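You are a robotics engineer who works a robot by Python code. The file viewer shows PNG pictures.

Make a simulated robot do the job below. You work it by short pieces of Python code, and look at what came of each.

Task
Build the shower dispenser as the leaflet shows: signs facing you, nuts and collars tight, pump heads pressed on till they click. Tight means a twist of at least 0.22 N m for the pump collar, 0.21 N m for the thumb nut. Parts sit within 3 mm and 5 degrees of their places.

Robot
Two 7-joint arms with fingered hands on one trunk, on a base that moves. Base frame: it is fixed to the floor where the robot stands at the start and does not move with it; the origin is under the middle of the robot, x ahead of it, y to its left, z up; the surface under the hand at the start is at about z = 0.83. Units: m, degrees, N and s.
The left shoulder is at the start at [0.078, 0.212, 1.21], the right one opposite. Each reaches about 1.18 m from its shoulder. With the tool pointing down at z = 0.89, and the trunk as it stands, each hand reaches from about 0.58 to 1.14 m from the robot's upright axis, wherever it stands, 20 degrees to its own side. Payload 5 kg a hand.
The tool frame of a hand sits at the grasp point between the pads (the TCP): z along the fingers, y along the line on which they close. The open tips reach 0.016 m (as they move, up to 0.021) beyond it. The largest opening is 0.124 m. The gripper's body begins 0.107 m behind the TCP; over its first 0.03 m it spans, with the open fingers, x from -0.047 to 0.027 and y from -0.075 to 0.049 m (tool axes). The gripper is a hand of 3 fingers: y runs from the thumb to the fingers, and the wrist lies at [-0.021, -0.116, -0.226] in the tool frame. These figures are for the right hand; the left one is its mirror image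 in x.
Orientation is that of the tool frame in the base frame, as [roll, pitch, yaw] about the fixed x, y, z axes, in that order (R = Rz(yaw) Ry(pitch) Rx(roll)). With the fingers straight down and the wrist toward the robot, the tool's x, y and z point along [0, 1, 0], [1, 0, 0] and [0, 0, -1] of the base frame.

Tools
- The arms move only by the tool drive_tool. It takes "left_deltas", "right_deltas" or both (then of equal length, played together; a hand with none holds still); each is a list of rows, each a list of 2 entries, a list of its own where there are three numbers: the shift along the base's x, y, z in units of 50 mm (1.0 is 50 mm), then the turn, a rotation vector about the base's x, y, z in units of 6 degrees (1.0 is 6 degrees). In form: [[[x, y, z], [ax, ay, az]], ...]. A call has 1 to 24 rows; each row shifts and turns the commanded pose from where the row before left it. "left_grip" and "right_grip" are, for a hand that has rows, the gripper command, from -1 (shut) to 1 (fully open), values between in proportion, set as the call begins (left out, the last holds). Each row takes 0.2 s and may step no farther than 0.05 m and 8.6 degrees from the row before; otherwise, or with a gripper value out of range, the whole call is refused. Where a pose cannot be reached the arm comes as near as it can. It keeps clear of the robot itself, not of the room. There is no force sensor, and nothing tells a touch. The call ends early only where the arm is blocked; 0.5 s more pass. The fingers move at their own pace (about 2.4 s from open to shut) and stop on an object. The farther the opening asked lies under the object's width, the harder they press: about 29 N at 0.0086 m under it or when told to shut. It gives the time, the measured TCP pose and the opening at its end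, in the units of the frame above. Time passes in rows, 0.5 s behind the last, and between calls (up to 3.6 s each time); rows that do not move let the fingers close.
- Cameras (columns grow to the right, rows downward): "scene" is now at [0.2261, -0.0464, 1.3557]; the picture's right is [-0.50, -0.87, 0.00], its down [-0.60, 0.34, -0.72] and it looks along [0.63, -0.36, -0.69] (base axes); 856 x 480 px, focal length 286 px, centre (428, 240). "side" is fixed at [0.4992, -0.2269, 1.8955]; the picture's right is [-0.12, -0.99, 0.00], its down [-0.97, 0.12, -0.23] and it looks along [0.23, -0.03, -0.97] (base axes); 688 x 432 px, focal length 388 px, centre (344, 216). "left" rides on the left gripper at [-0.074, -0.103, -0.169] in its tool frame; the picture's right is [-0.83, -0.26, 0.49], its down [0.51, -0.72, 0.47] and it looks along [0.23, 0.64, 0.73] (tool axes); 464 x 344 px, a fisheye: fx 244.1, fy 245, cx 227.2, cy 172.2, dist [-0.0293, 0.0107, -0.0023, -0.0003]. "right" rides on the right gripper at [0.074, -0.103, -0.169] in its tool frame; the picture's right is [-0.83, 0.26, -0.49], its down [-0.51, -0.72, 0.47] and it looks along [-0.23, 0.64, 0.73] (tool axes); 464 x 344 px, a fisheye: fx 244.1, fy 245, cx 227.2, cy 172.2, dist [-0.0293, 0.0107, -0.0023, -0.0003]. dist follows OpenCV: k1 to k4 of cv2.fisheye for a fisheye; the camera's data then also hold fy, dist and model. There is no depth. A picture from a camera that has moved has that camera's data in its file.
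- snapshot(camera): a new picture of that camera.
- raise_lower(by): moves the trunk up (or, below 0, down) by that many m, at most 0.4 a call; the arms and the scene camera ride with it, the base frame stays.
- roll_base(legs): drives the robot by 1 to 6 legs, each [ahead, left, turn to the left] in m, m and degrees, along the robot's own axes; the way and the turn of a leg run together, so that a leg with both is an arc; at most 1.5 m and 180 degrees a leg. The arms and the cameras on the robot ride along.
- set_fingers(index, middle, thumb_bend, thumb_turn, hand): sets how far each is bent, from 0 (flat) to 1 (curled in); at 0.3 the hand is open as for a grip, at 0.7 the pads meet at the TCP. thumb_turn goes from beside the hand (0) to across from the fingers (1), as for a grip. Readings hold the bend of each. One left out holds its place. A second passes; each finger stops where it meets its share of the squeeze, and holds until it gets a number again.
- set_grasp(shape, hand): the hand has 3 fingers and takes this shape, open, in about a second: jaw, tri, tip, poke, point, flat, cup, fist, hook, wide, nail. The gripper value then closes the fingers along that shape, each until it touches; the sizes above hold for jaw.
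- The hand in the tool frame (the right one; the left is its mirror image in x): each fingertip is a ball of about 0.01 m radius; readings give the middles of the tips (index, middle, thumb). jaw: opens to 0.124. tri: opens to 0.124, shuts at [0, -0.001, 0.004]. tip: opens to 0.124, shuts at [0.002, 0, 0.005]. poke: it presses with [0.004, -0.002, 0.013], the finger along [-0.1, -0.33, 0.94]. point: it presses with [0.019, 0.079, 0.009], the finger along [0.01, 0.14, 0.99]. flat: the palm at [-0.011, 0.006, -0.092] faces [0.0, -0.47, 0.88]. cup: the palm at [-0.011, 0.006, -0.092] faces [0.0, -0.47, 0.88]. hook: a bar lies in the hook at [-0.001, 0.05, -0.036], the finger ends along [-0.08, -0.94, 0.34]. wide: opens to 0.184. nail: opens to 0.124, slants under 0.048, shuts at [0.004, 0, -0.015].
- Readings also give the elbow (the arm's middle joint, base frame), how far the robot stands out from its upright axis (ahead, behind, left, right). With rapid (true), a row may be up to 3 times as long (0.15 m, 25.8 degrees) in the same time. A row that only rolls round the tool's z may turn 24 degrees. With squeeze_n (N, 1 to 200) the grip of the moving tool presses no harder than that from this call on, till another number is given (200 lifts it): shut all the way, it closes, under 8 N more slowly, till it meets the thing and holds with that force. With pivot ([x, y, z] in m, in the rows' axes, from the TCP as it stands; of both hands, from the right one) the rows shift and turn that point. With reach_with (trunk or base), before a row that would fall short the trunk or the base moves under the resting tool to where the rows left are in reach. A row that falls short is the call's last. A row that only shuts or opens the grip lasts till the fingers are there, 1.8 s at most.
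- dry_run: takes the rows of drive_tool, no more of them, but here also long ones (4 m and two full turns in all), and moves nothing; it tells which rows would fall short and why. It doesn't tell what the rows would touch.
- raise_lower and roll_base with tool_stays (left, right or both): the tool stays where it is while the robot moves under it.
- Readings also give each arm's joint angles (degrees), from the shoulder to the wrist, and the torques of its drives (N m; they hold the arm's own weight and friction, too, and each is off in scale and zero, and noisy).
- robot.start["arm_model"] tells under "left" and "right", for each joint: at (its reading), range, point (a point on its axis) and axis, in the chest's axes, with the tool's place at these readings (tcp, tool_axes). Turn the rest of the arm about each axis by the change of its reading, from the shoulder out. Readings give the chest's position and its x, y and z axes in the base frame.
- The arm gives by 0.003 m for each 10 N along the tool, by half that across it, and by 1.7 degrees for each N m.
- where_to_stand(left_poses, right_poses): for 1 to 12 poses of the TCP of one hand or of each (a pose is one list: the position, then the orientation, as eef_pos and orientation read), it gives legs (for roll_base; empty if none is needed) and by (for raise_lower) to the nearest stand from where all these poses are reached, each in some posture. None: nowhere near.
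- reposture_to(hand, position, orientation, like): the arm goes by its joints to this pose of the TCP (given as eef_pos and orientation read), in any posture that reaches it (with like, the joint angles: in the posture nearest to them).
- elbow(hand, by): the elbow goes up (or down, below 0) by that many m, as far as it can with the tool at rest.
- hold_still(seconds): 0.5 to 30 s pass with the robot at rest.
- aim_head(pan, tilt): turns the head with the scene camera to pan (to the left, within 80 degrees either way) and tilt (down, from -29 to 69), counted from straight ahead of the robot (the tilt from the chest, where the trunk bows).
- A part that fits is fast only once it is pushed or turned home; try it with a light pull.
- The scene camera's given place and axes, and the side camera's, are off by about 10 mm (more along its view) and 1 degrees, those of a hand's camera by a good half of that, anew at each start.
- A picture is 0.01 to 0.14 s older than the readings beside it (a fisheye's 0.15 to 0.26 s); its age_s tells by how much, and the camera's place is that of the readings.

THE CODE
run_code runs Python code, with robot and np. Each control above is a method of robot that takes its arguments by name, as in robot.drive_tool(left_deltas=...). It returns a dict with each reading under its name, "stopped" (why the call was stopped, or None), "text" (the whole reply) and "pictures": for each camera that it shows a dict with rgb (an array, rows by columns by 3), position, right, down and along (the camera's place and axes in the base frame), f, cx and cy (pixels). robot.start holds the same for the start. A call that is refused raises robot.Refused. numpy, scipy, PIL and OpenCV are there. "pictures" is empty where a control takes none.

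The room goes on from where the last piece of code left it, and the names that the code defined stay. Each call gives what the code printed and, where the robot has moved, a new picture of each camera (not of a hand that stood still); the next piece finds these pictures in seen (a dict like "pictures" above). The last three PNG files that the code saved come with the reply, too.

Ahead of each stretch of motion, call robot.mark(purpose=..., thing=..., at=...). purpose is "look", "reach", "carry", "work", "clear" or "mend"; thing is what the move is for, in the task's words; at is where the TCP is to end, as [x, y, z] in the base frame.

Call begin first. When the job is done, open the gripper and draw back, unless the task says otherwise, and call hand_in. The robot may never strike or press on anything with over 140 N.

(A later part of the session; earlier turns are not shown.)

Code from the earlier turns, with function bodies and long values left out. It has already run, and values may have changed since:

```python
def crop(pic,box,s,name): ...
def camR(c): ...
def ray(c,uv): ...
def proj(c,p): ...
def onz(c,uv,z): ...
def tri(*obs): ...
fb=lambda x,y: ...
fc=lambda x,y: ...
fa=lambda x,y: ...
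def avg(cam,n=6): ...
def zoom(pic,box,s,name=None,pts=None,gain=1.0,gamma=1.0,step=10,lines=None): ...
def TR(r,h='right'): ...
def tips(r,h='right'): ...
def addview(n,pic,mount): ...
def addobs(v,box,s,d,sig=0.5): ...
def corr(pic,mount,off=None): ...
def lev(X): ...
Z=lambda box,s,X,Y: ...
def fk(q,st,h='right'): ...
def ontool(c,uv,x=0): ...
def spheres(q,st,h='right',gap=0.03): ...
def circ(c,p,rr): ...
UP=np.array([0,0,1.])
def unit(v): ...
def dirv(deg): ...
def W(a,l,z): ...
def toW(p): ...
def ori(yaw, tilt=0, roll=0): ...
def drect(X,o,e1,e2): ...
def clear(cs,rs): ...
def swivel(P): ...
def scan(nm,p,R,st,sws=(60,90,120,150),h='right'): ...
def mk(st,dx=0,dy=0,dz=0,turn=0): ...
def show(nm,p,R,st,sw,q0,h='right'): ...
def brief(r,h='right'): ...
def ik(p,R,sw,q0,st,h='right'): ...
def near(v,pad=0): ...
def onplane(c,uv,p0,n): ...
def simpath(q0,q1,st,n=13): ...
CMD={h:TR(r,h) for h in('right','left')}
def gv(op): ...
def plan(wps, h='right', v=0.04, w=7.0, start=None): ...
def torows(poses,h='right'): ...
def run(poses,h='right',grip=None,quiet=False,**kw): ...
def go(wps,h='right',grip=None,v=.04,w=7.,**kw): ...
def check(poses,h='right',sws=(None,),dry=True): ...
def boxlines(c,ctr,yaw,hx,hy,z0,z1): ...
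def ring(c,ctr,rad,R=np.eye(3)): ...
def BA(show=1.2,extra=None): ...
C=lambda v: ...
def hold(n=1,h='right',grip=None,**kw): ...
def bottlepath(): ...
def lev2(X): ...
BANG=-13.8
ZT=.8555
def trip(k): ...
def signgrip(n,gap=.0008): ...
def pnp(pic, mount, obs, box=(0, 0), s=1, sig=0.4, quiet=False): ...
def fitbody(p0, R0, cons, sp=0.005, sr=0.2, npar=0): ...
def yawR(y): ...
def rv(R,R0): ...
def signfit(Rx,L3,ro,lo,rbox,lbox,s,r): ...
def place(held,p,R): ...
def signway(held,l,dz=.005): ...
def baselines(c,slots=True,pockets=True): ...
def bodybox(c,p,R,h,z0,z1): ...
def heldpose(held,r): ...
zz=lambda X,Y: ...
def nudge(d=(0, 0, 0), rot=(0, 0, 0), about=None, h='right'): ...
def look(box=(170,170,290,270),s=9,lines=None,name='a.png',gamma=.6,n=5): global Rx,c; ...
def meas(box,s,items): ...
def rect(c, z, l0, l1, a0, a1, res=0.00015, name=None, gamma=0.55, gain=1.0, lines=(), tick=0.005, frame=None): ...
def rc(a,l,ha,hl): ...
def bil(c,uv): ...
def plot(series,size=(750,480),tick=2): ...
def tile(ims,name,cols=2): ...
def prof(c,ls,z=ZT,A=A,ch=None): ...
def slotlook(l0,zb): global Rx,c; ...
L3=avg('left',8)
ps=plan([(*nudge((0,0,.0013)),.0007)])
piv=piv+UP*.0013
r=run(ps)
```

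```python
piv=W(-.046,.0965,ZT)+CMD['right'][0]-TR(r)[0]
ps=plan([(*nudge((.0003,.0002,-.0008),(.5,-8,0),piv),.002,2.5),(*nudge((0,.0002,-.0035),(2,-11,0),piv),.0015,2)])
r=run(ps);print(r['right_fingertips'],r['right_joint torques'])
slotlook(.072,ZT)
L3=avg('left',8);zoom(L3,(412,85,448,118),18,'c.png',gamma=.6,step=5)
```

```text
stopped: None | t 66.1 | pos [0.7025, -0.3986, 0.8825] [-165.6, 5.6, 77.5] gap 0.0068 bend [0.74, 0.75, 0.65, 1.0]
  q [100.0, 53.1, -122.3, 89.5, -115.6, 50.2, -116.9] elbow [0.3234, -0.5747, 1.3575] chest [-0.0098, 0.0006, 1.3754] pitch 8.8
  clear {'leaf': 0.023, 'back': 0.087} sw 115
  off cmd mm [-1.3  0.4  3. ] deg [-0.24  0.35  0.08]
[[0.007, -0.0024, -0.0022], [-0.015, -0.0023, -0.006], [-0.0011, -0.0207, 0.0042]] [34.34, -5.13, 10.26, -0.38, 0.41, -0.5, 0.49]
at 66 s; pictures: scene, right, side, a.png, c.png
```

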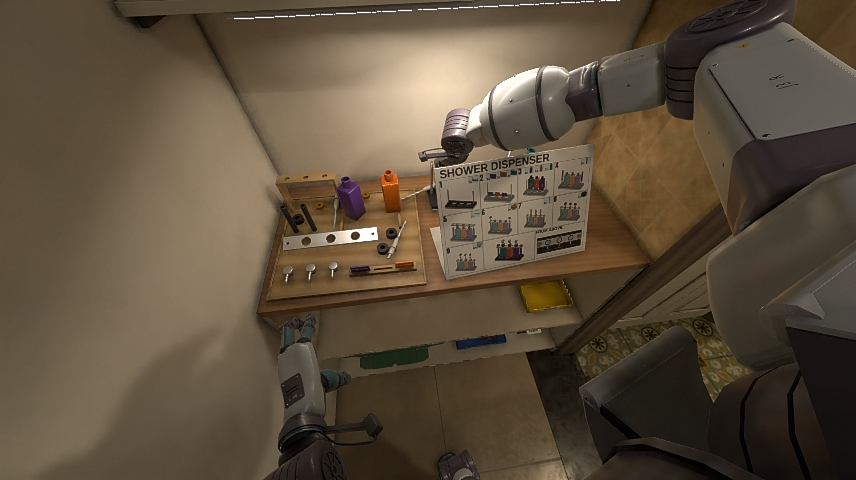

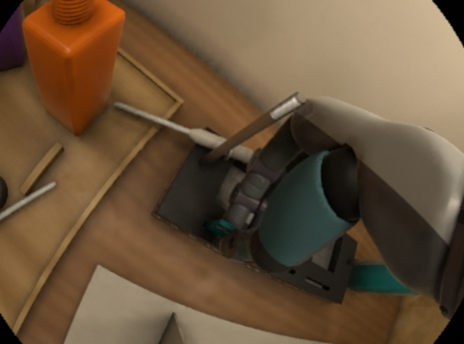

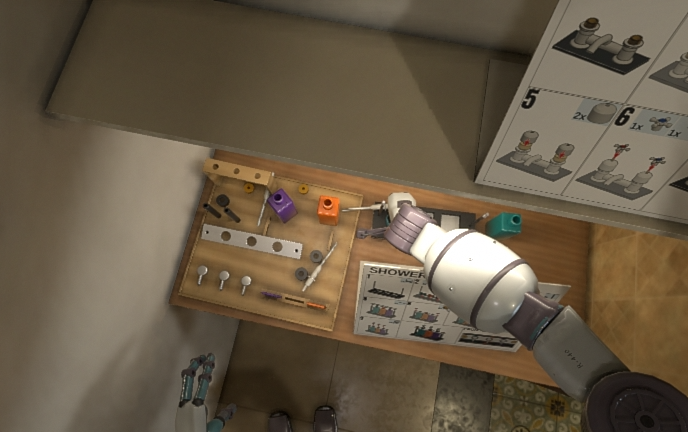

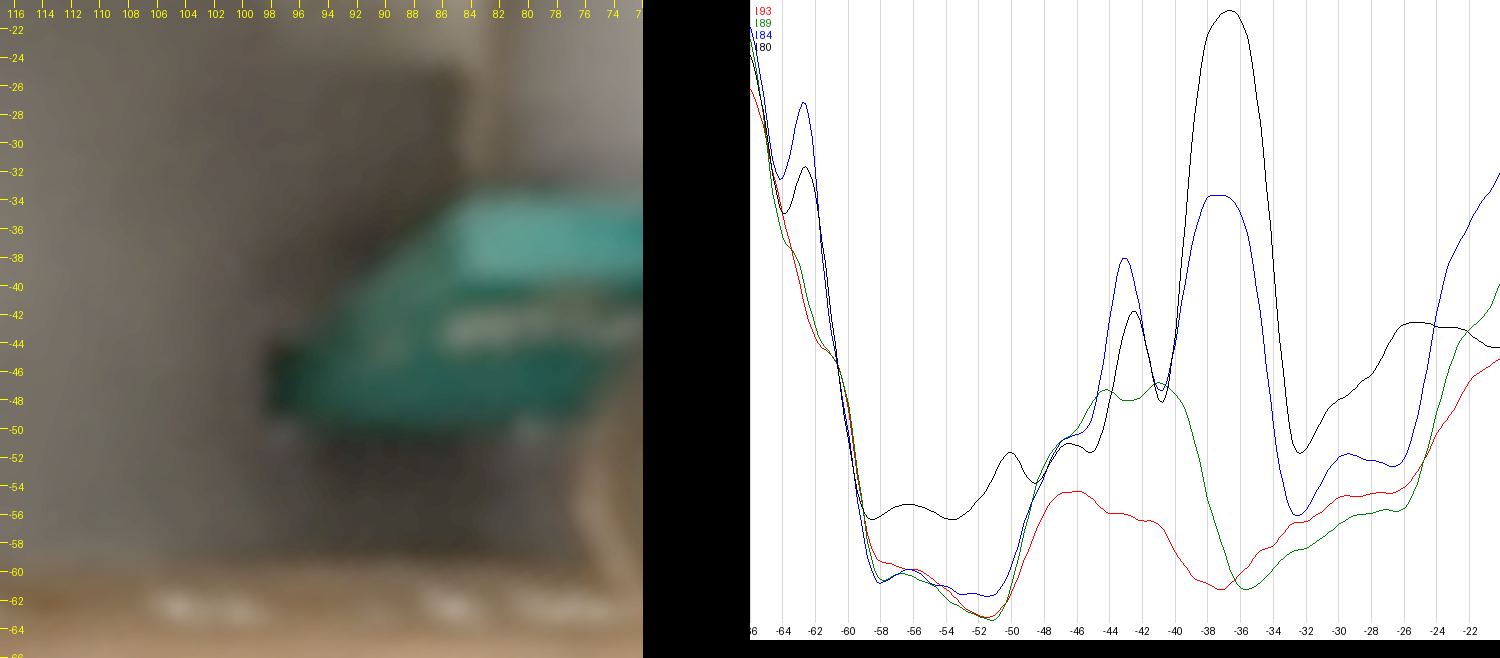

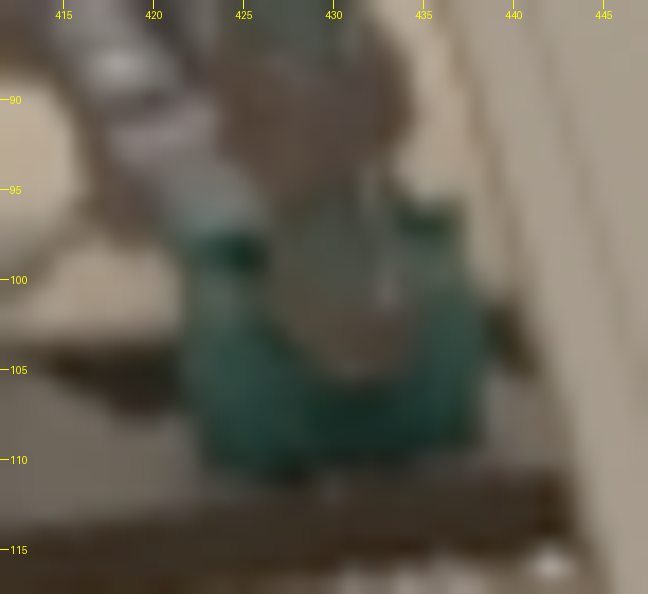

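```python
ps=plan([(*nudge((.0003,.0022,.0005)),.0006)])
r=run(ps);print(r['right_fingertips'],r['right_joint torques'])
slotlook(.072,ZT)
L3=avg('left',8);zoom(L3,(412,85,448,118),18,'c.png',gamma=.6,step=5)
```

```text
stopped: None | t 67.7 | pos [0.7055, -0.396, 0.8816] [-165.6, 5.6, 77.5] gap 0.0068 bend [0.74, 0.75, 0.65, 1.0]
  q [100.0, 52.9, -122.2, 89.5, -115.7, 50.4, -116.8] elbow [0.3235, -0.5768, 1.3588] chest [-0.0098, 0.0006, 1.3753] pitch 8.8
  clear {'leaf': 0.023, 'back': 0.087} sw 115
  off cmd mm [0.8 0.9 1.6] deg [-0.24  0.35  0.08]
[[0.007, -0.0024, -0.0022], [-0.015, -0.0023, -0.006], [-0.0018, -0.0208, 0.0042]] [35.47, -5.07, 10.85, -0.88, 0.52, -0.66, 0.53]
at 68 s; pictures: scene, side, a.png, c.png
```

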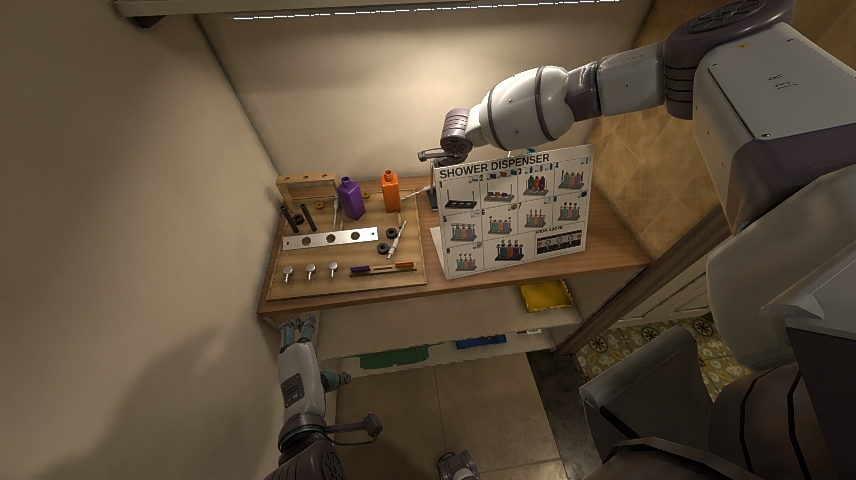

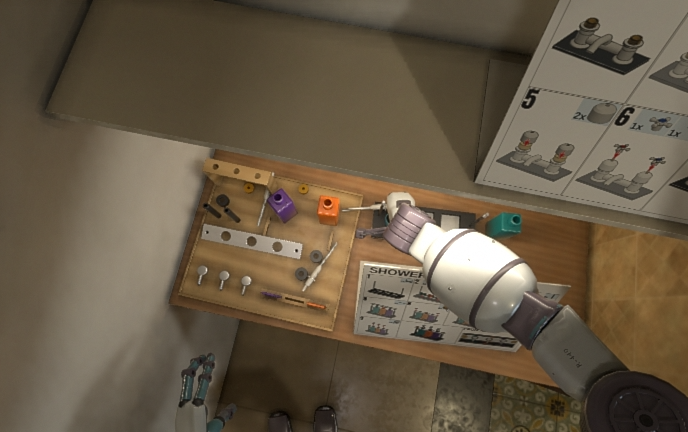

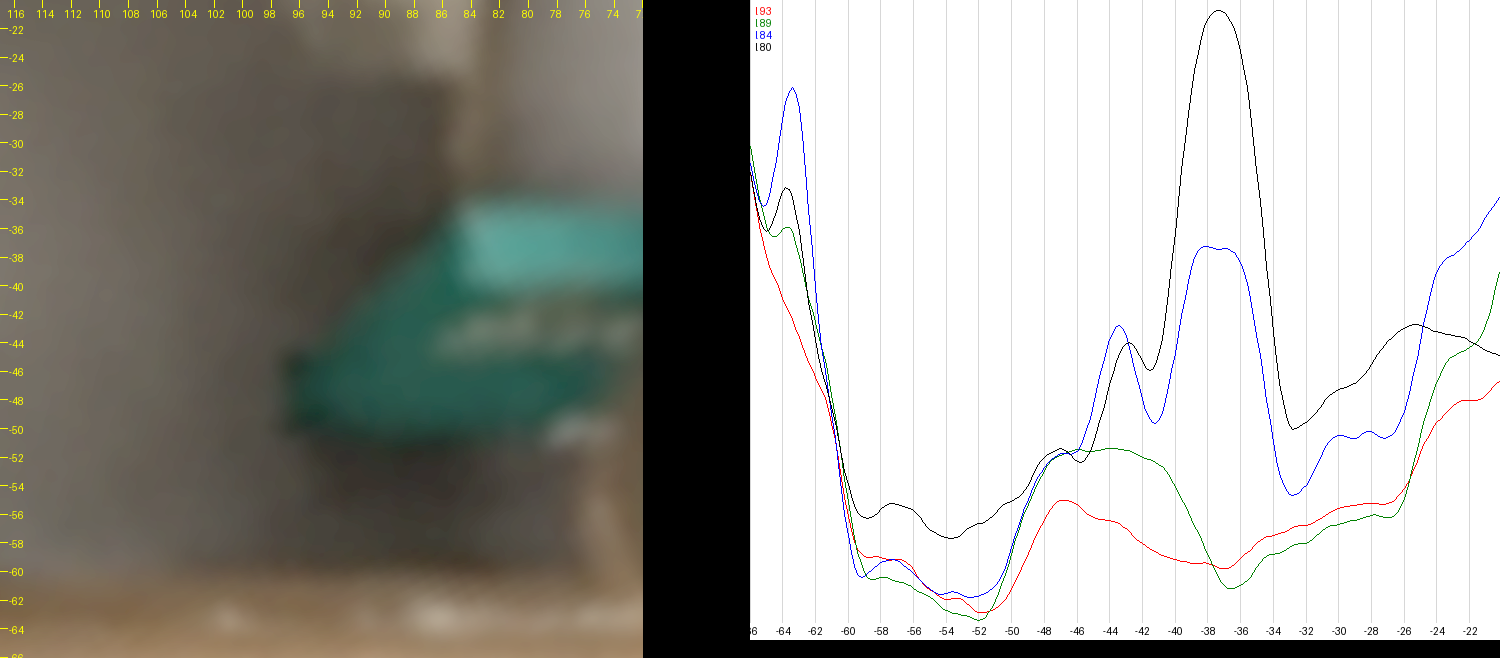

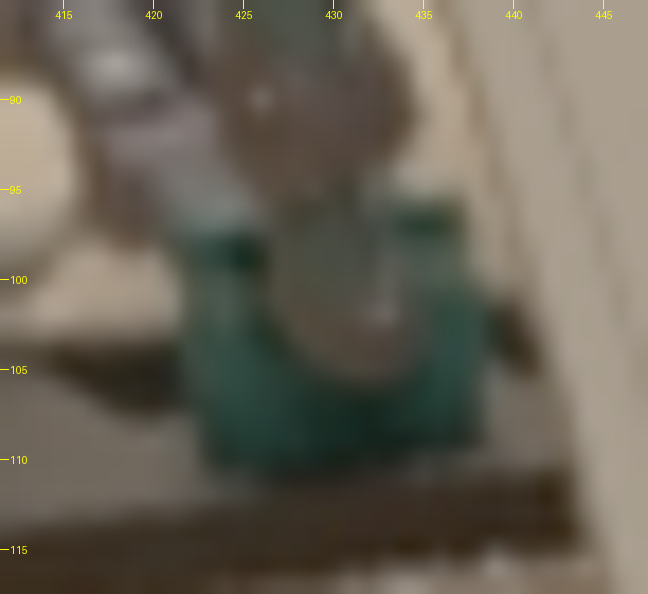

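```python
ps=plan([(*nudge((0,.0008,-.0035)),.001)])
r=run(ps);print(r['right_fingertips'],r['right_joint torques'])
slotlook(.072,ZT)
L3=avg('left',8);zoom(L3,(412,85,448,118),18,'c.png',gamma=.6,step=5)
```

```text
stopped: None | t 69.2 | pos [0.7035, -0.395, 0.8786] [-165.6, 5.4, 77.5] gap 0.0061 bend [0.74, 0.75, 0.65, 1.0]
  q [99.6, 52.7, -122.2, 89.4, -116.0, 50.1, -116.4] elbow [0.3259, -0.574, 1.3567] chest [-0.0097, 0.0007, 1.3753] pitch 8.8
  clear {'leaf': 0.021, 'back': 0.088, 'top': 0.097} sw 115
  off cmd mm [-1.3  1.2  2.1] deg [-0.05  0.31  0.08]
[[0.008, -0.0031, -0.0042], [-0.015, -0.0023, -0.006], [-0.0007, -0.0201, 0.0048]] [35.56, -2.3, 11.37, -0.83, 0.02, -0.24, 0.48]
at 69 s; pictures: scene, right, side, a.png, c.png
```

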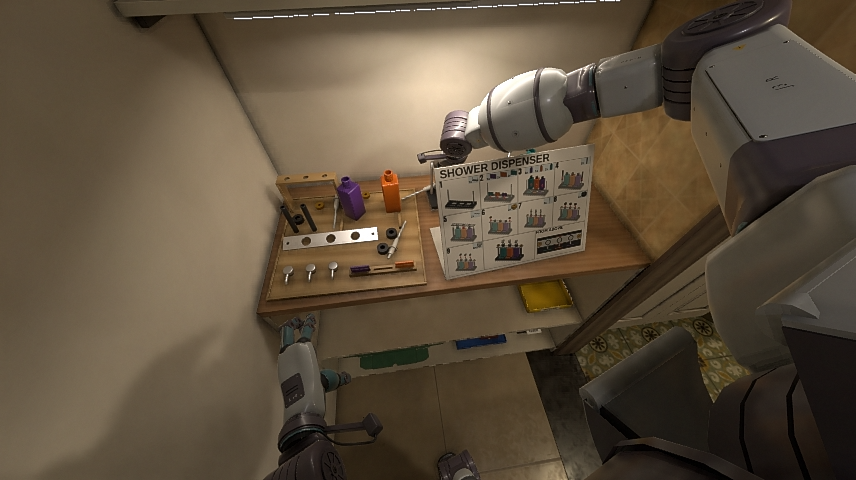

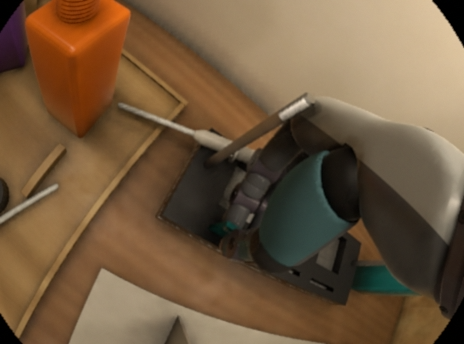

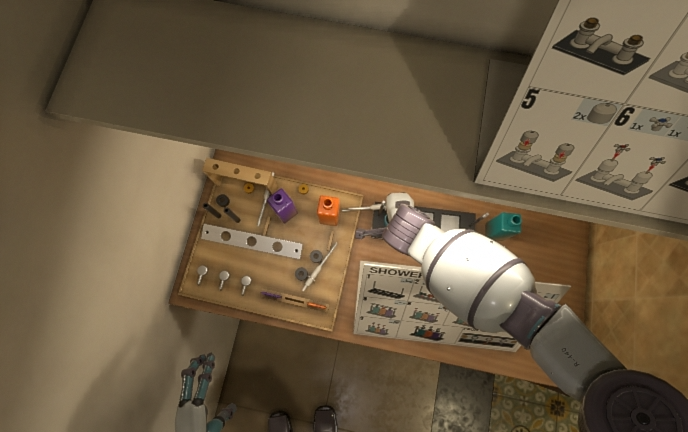

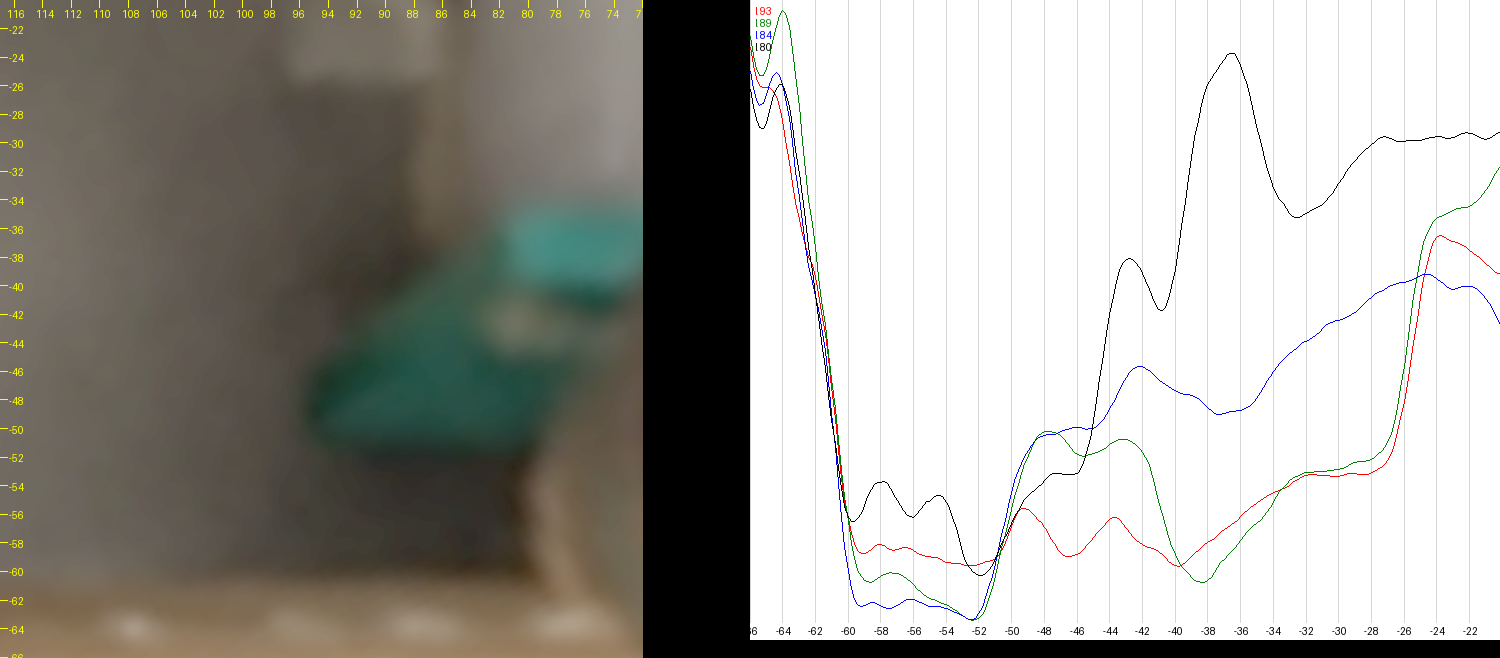

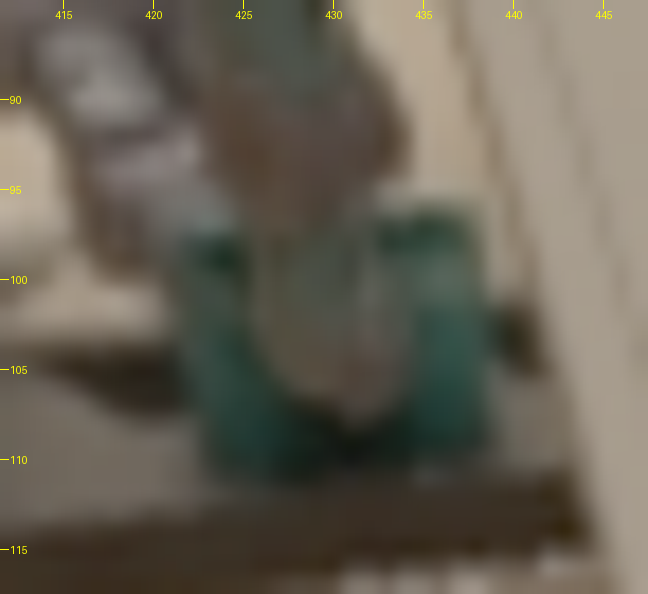

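```python
robot.mark(purpose="mend",thing="teal sign",at=(CMD['right'][0]-UP*.003).tolist())
ps=plan([(*nudge((0,0,.0035)),.002),(*nudge((.001,.0003,.0038)),.001)])
r=run(ps);print(r['right_fingertips'],r['right_joint torques'])
slotlook(.072,ZT)
L3=avg('left',8);zoom(L3,(412,85,448,118),18,'c.png',gamma=.6,step=5)
```

```text
stopped: None | t 70.3 | pos [0.7061, -0.3952, 0.8802] [-165.7, 5.5, 77.4] gap 0.0056 bend [0.74, 0.75, 0.65, 1.0]
  q [99.8, 52.8, -122.1, 89.5, -115.9, 50.4, -116.5] elbow [0.3243, -0.5727, 1.3562] chest [-0.0086, -0.0002, 1.3753] pitch 8.8
  clear {'leaf': 0.023, 'back': 0.086, 'top': 0.099} sw 115
  off cmd mm [ 0.2  0.9 -0.1] deg [-0.17  0.23 -0.01]
[[0.0083, -0.0021, -0.0027], [-0.015, -0.0023, -0.006], [-0.0005, -0.0205, 0.0043]] [37.35, -1.72, 11.2, -3.11, -0.23, 0.09, 0.35]
at 70 s; pictures: scene, side, a.png, c.png
```

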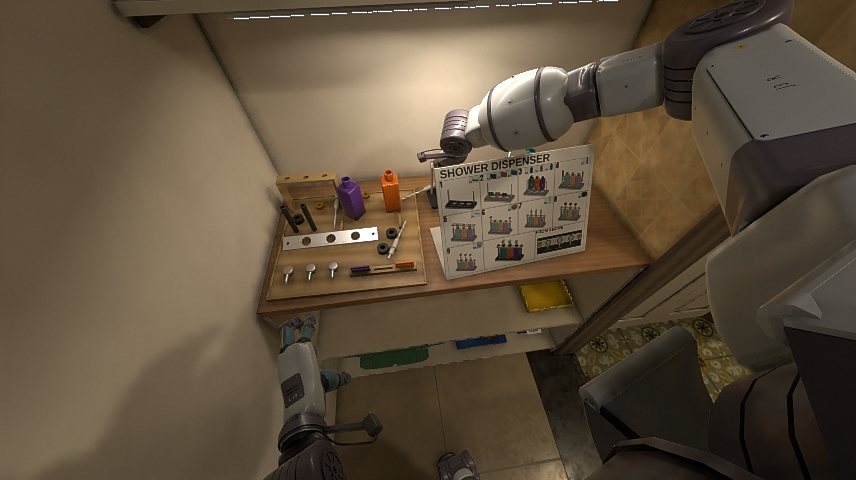

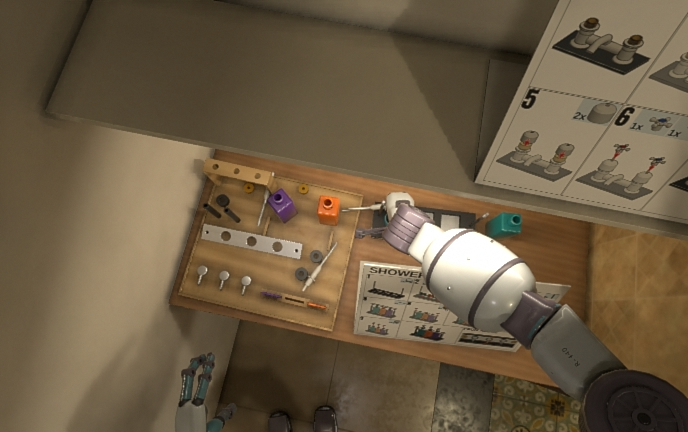

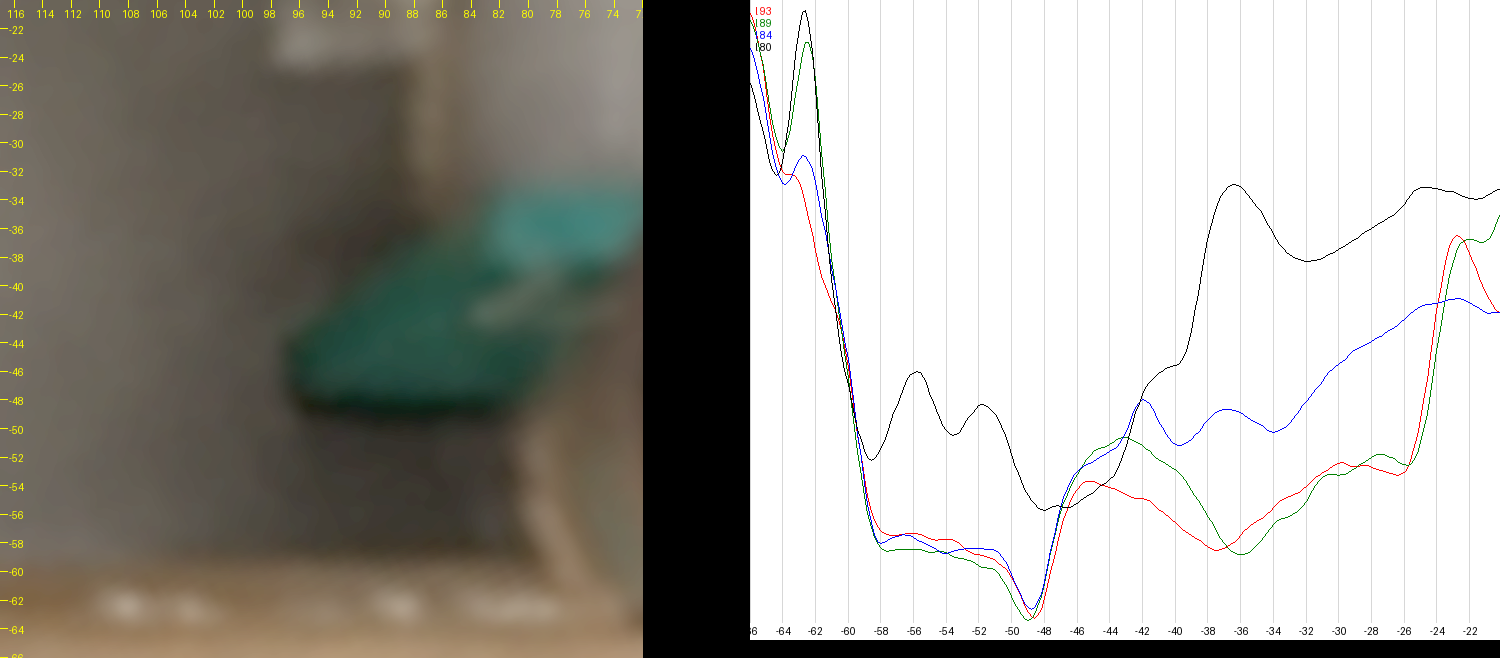

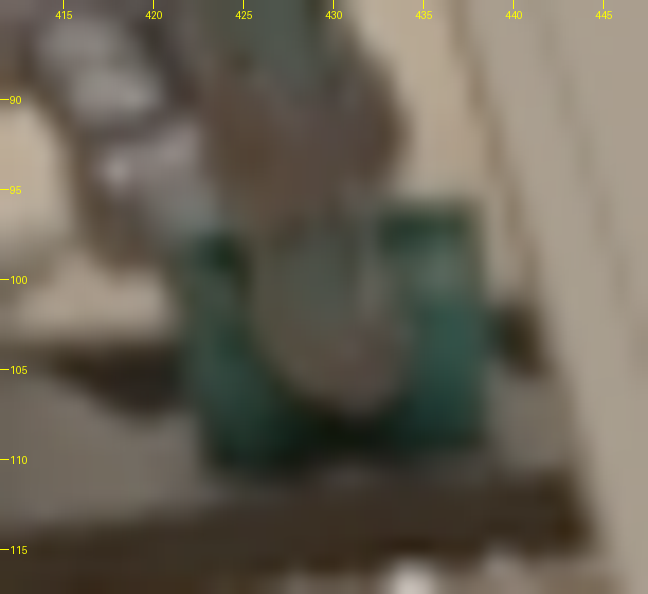

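```python
ps=plan([(*nudge((-.0006,.0004,0)),.0006),(*nudge((-.0005,.0004,-.003)),.001)])
r=run(ps);print(r['right_fingertips'],r['right_joint torques'])
slotlook(.072,ZT)
L3=avg('left',8);zoom(L3,(412,85,448,118),18,'c.png',gamma=.6,step=5)
```

```text
stopped: None | t 71.6 | pos [0.7045, -0.3949, 0.8781] [-165.6, 5.3, 77.3] gap 0.0047 bend [0.74, 0.75, 0.65, 1.0]
  q [99.5, 52.6, -122.1, 89.2, -115.9, 50.2, -116.4] elbow [0.3251, -0.5743, 1.3574] chest [-0.0089, -0.0002, 1.3754] pitch 8.8
  clear {'leaf': 0.022, 'back': 0.086, 'top': 0.097} sw 115
  off cmd mm [-1.   0.7  0.8] deg [ 0.05  0.28 -0.12]
[[0.008, -0.0032, -0.0036], [-0.0153, -0.0033, -0.0061], [-0.0005, -0.0205, 0.0043]] [37.37, -1.17, 10.8, -2.52, -0.01, 0.08, 0.21]
at 72 s; pictures: scene, side, a.png, c.png
```

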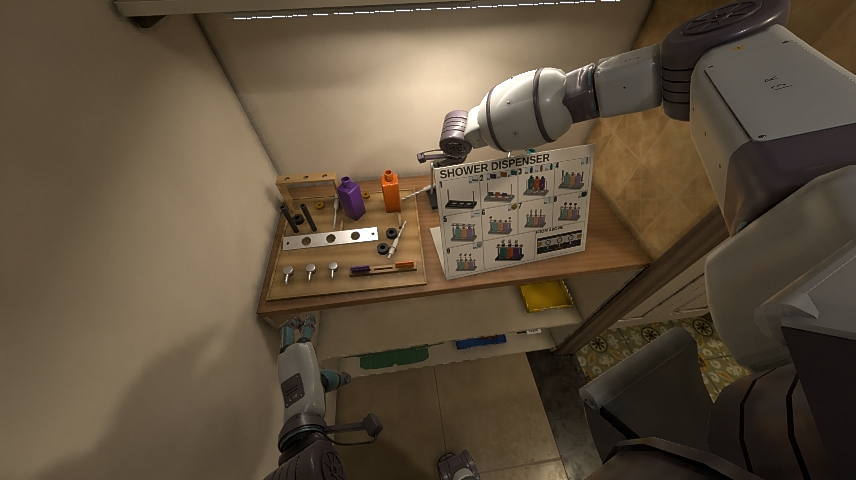

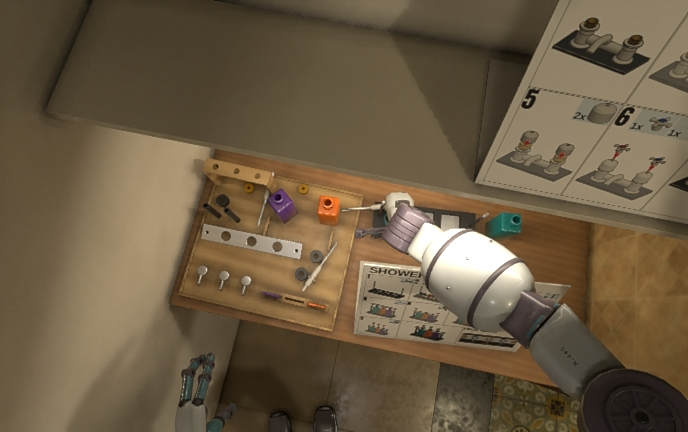

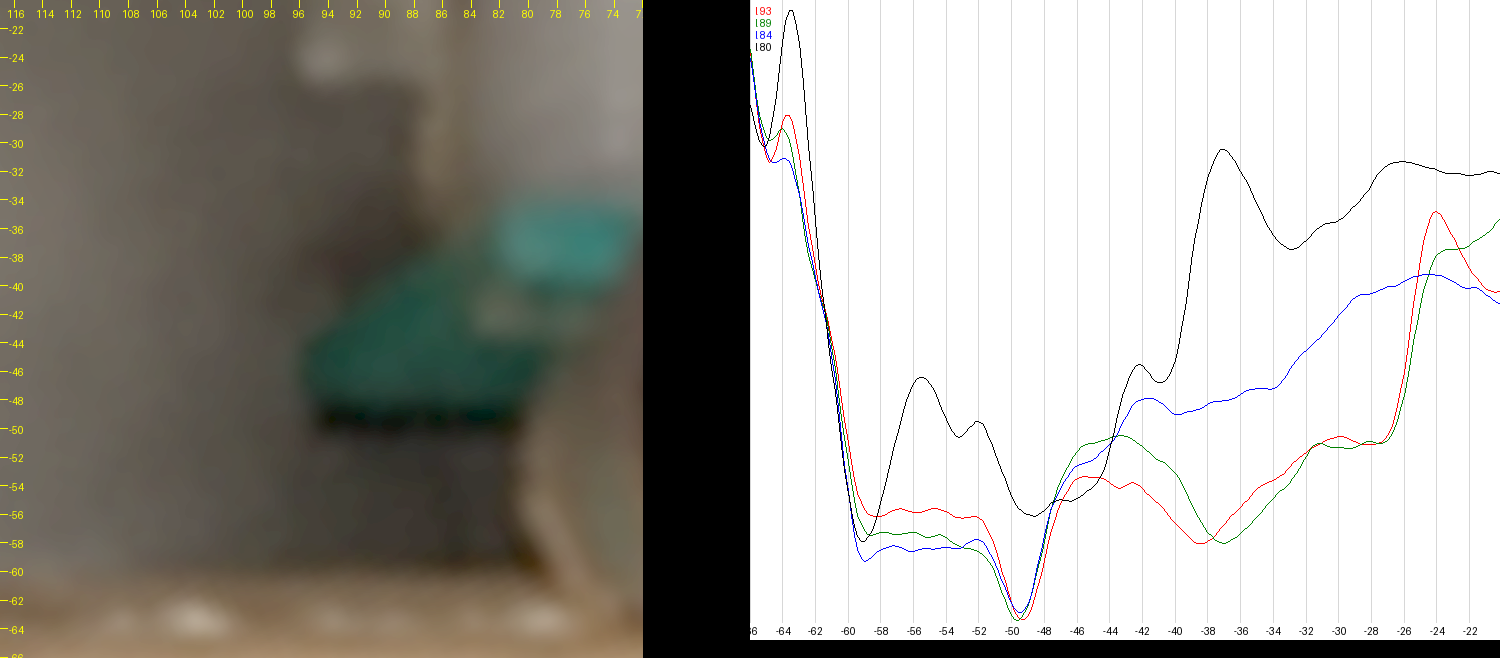

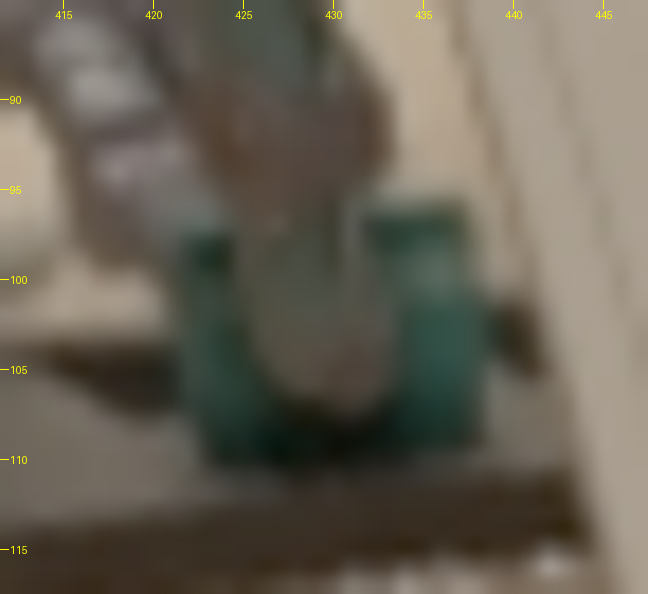

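```python
ps=plan([(*nudge((-.0022,-.0004,-.0002)),.0005)])
r=run(ps);print(r['right_fingertips'],r['right_joint torques'])
slotlook(.072,ZT)
L3=avg('left',8);zoom(L3,(412,85,448,118),18,'c.png',gamma=.6,step=5)
```

```text
stopped: None | t 73.1 | pos [0.7032, -0.3946, 0.8779] [-165.6, 5.3, 77.4] gap 0.0045 bend [0.74, 0.75, 0.65, 1.0]
  q [99.5, 52.9, -122.1, 89.7, -116.2, 50.2, -116.2] elbow [0.3205, -0.5757, 1.3579] chest [-0.0086, -0.0, 1.3753] pitch 8.8
  clear {'leaf': 0.02, 'back': 0.089, 'top': 0.096} sw 115
  off cmd mm [-0.1  0.9  0.8] deg [ 0.05  0.28 -0.02]
[[0.008, -0.0032, -0.0036], [-0.0147, -0.0021, -0.0067], [-0.0005, -0.0205, 0.0043]] [34.87, 0.02, 9.36, -1.81, 0.0, 0.39, 0.17]
at 73 s; pictures: scene, side, a.png, c.png
```

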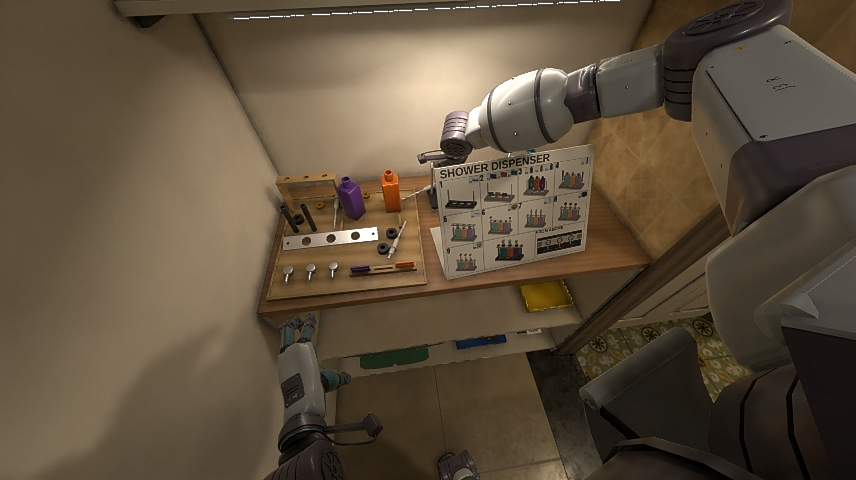

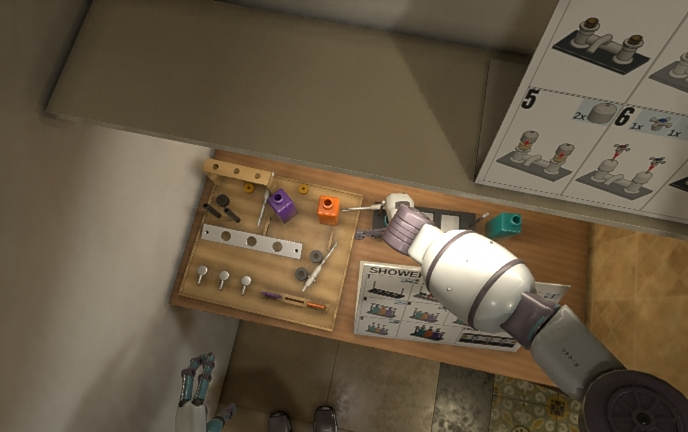

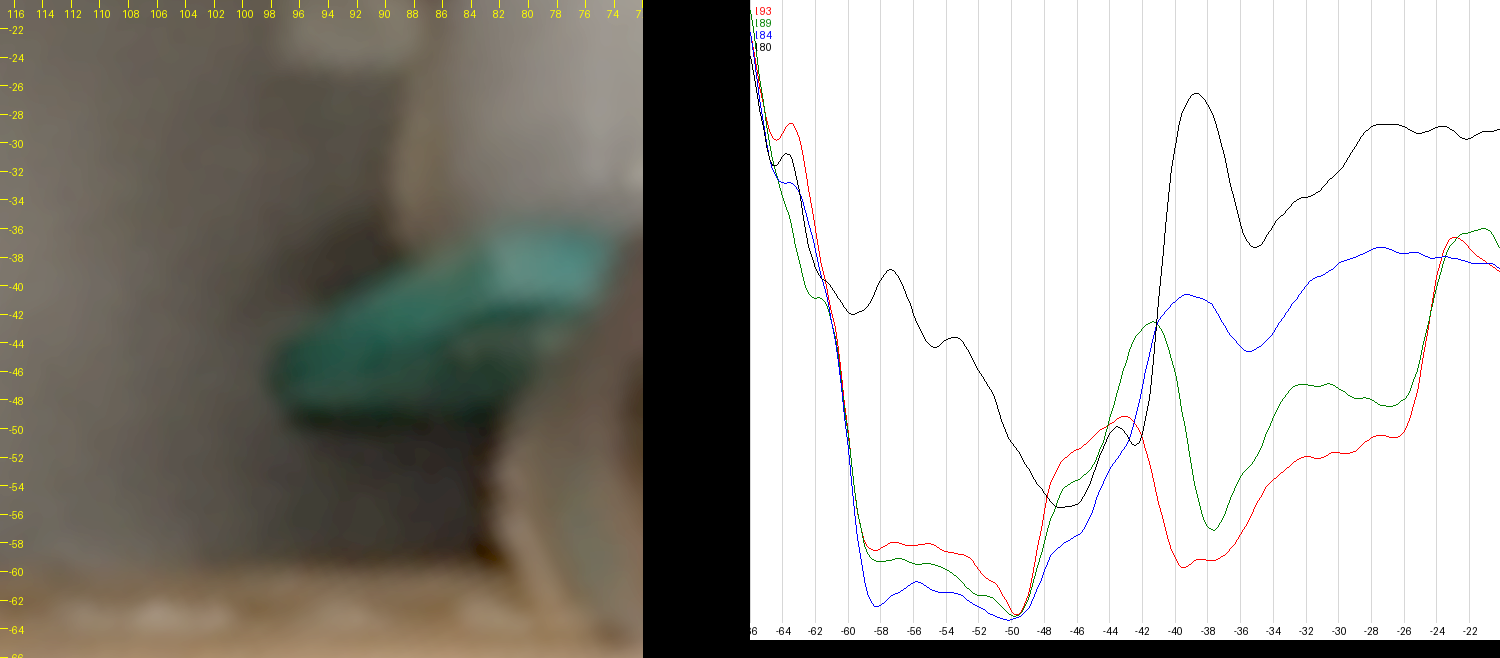

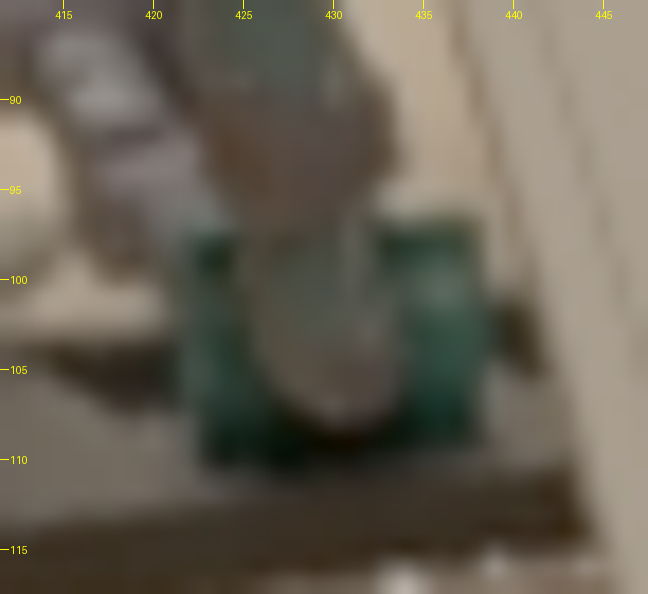

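```python
ps=plan([(*nudge((-.0002,-.0013,0)),.0005),(*nudge((-.0002,-.0013,-.002)),.001)])
r=run(ps);print(r['right_fingertips'],r['right_joint torques'])
slotlook(.072,ZT)
L3=avg('left',8);zoom(L3,(412,85,448,118),18,'c.png',gamma=.6,step=5)
```

```text
stopped: None | t 74.9 | pos [0.702, -0.3951, 0.8759] [-165.6, 5.3, 77.4] gap 0.0044 bend [0.75, 0.75, 0.65, 1.0]
  q [99.4, 52.9, -122.1, 89.5, -116.2, 50.1, -116.3] elbow [0.3245, -0.5762, 1.359] chest [-0.009, -0.0001, 1.3754] pitch 8.8
  clear {'leaf': 0.02, 'back': 0.088, 'top': 0.095} sw 115
  off cmd mm [-0.8  1.6  0.8] deg [ 0.05  0.28 -0.02]
[[0.008, -0.0032, -0.0036], [-0.0147, -0.0021, -0.0067], [-0.0005, -0.0205, 0.0043]] [34.67, -0.56, 10.01, -1.18, 0.35, 0.03, 0.22]
at 75 s; pictures: scene, side, a.png, c.png
```

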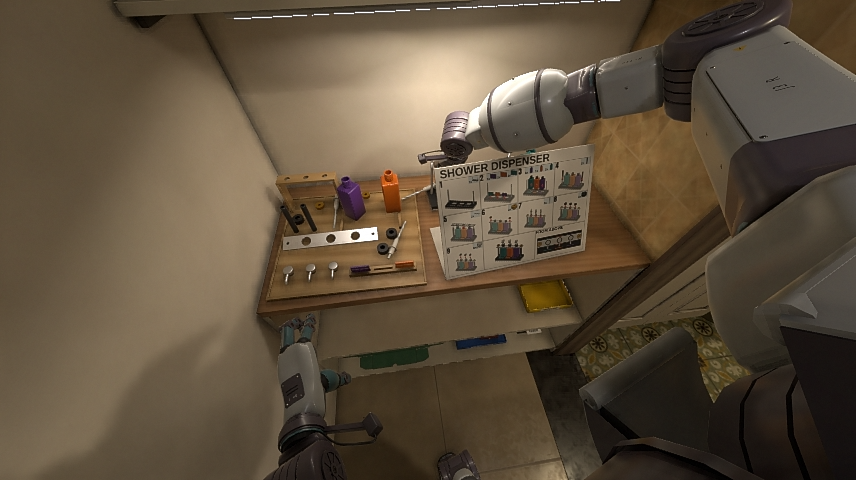

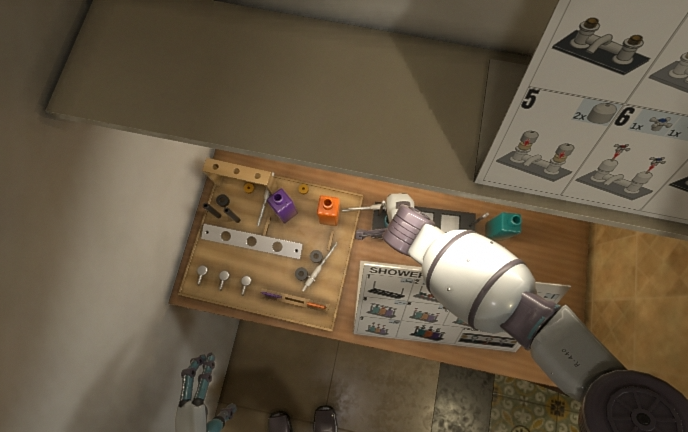

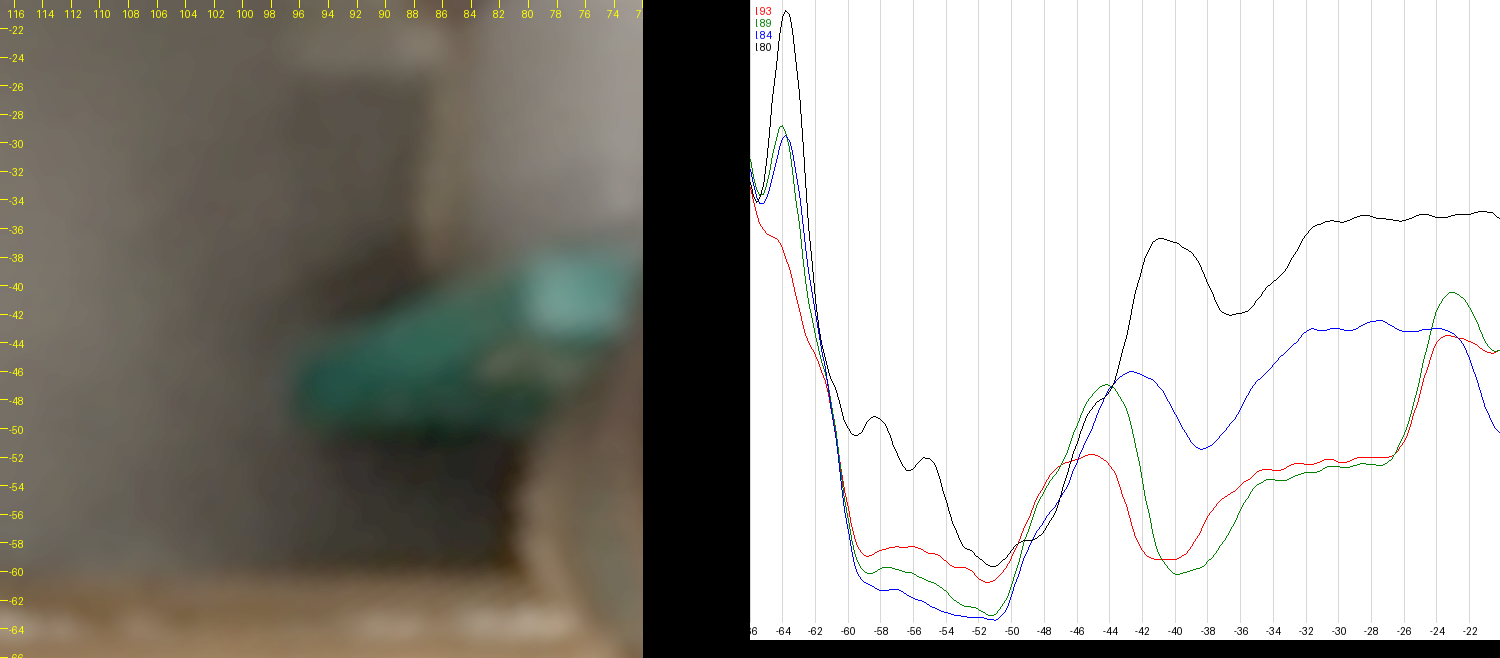

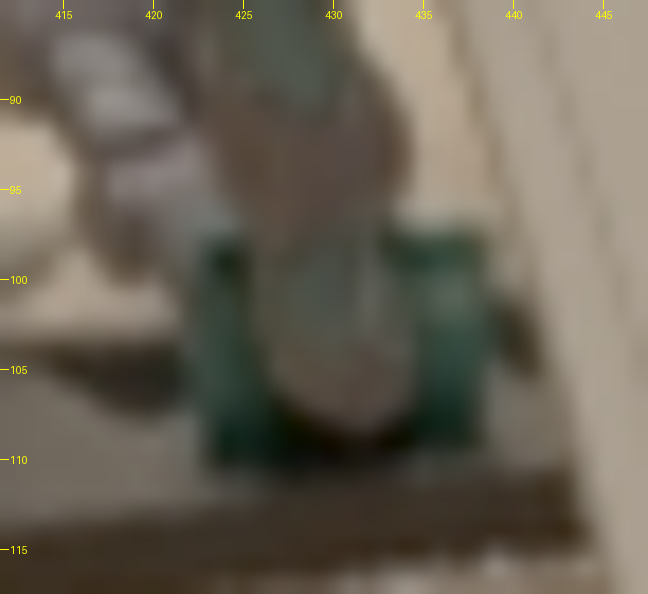

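```python
robot.mark(purpose="carry",thing="teal sign",at=(CMD['right'][0]-UP*.003).tolist())
ps=plan([(*nudge((.0003,0,.0022)),.0012),(*nudge((.0003,-.002,.0022)),.0008),(*nudge((.0003,-.0016,-.0025)),.0015)])
r=run(ps);print(r['right_fingertips'],r['right_joint torques'])
slotlook(.072,ZT)
L3=avg('left',8);zoom(L3,(412,85,448,118),18,'c.png',gamma=.6,step=5)
```

```text
stopped: None | t 76.8 | pos [0.7011, -0.3975, 0.8737] [-165.7, 5.6, 77.5] gap 0.0045 bend [0.74, 0.75, 0.65, 1.0]
  q [99.1, 52.9, -122.1, 89.3, -116.4, 49.9, -116.3] elbow [0.3222, -0.5746, 1.3541] chest [-0.0084, -0.0002, 1.3753] pitch 8.8
  clear {'leaf': 0.019, 'back': 0.088, 'top': 0.092} sw 115
  off cmd mm [-1.6  0.8  1.1] deg [-0.26  0.25  0.09]
[[0.008, -0.0032, -0.0036], [-0.0147, -0.0021, -0.0067], [-0.0005, -0.0205, 0.0043]] [37.15, -0.34, 11.32, -2.93, -0.1, 0.24, 0.36]
at 77 s; pictures: scene, right, side, a.png, c.png
```

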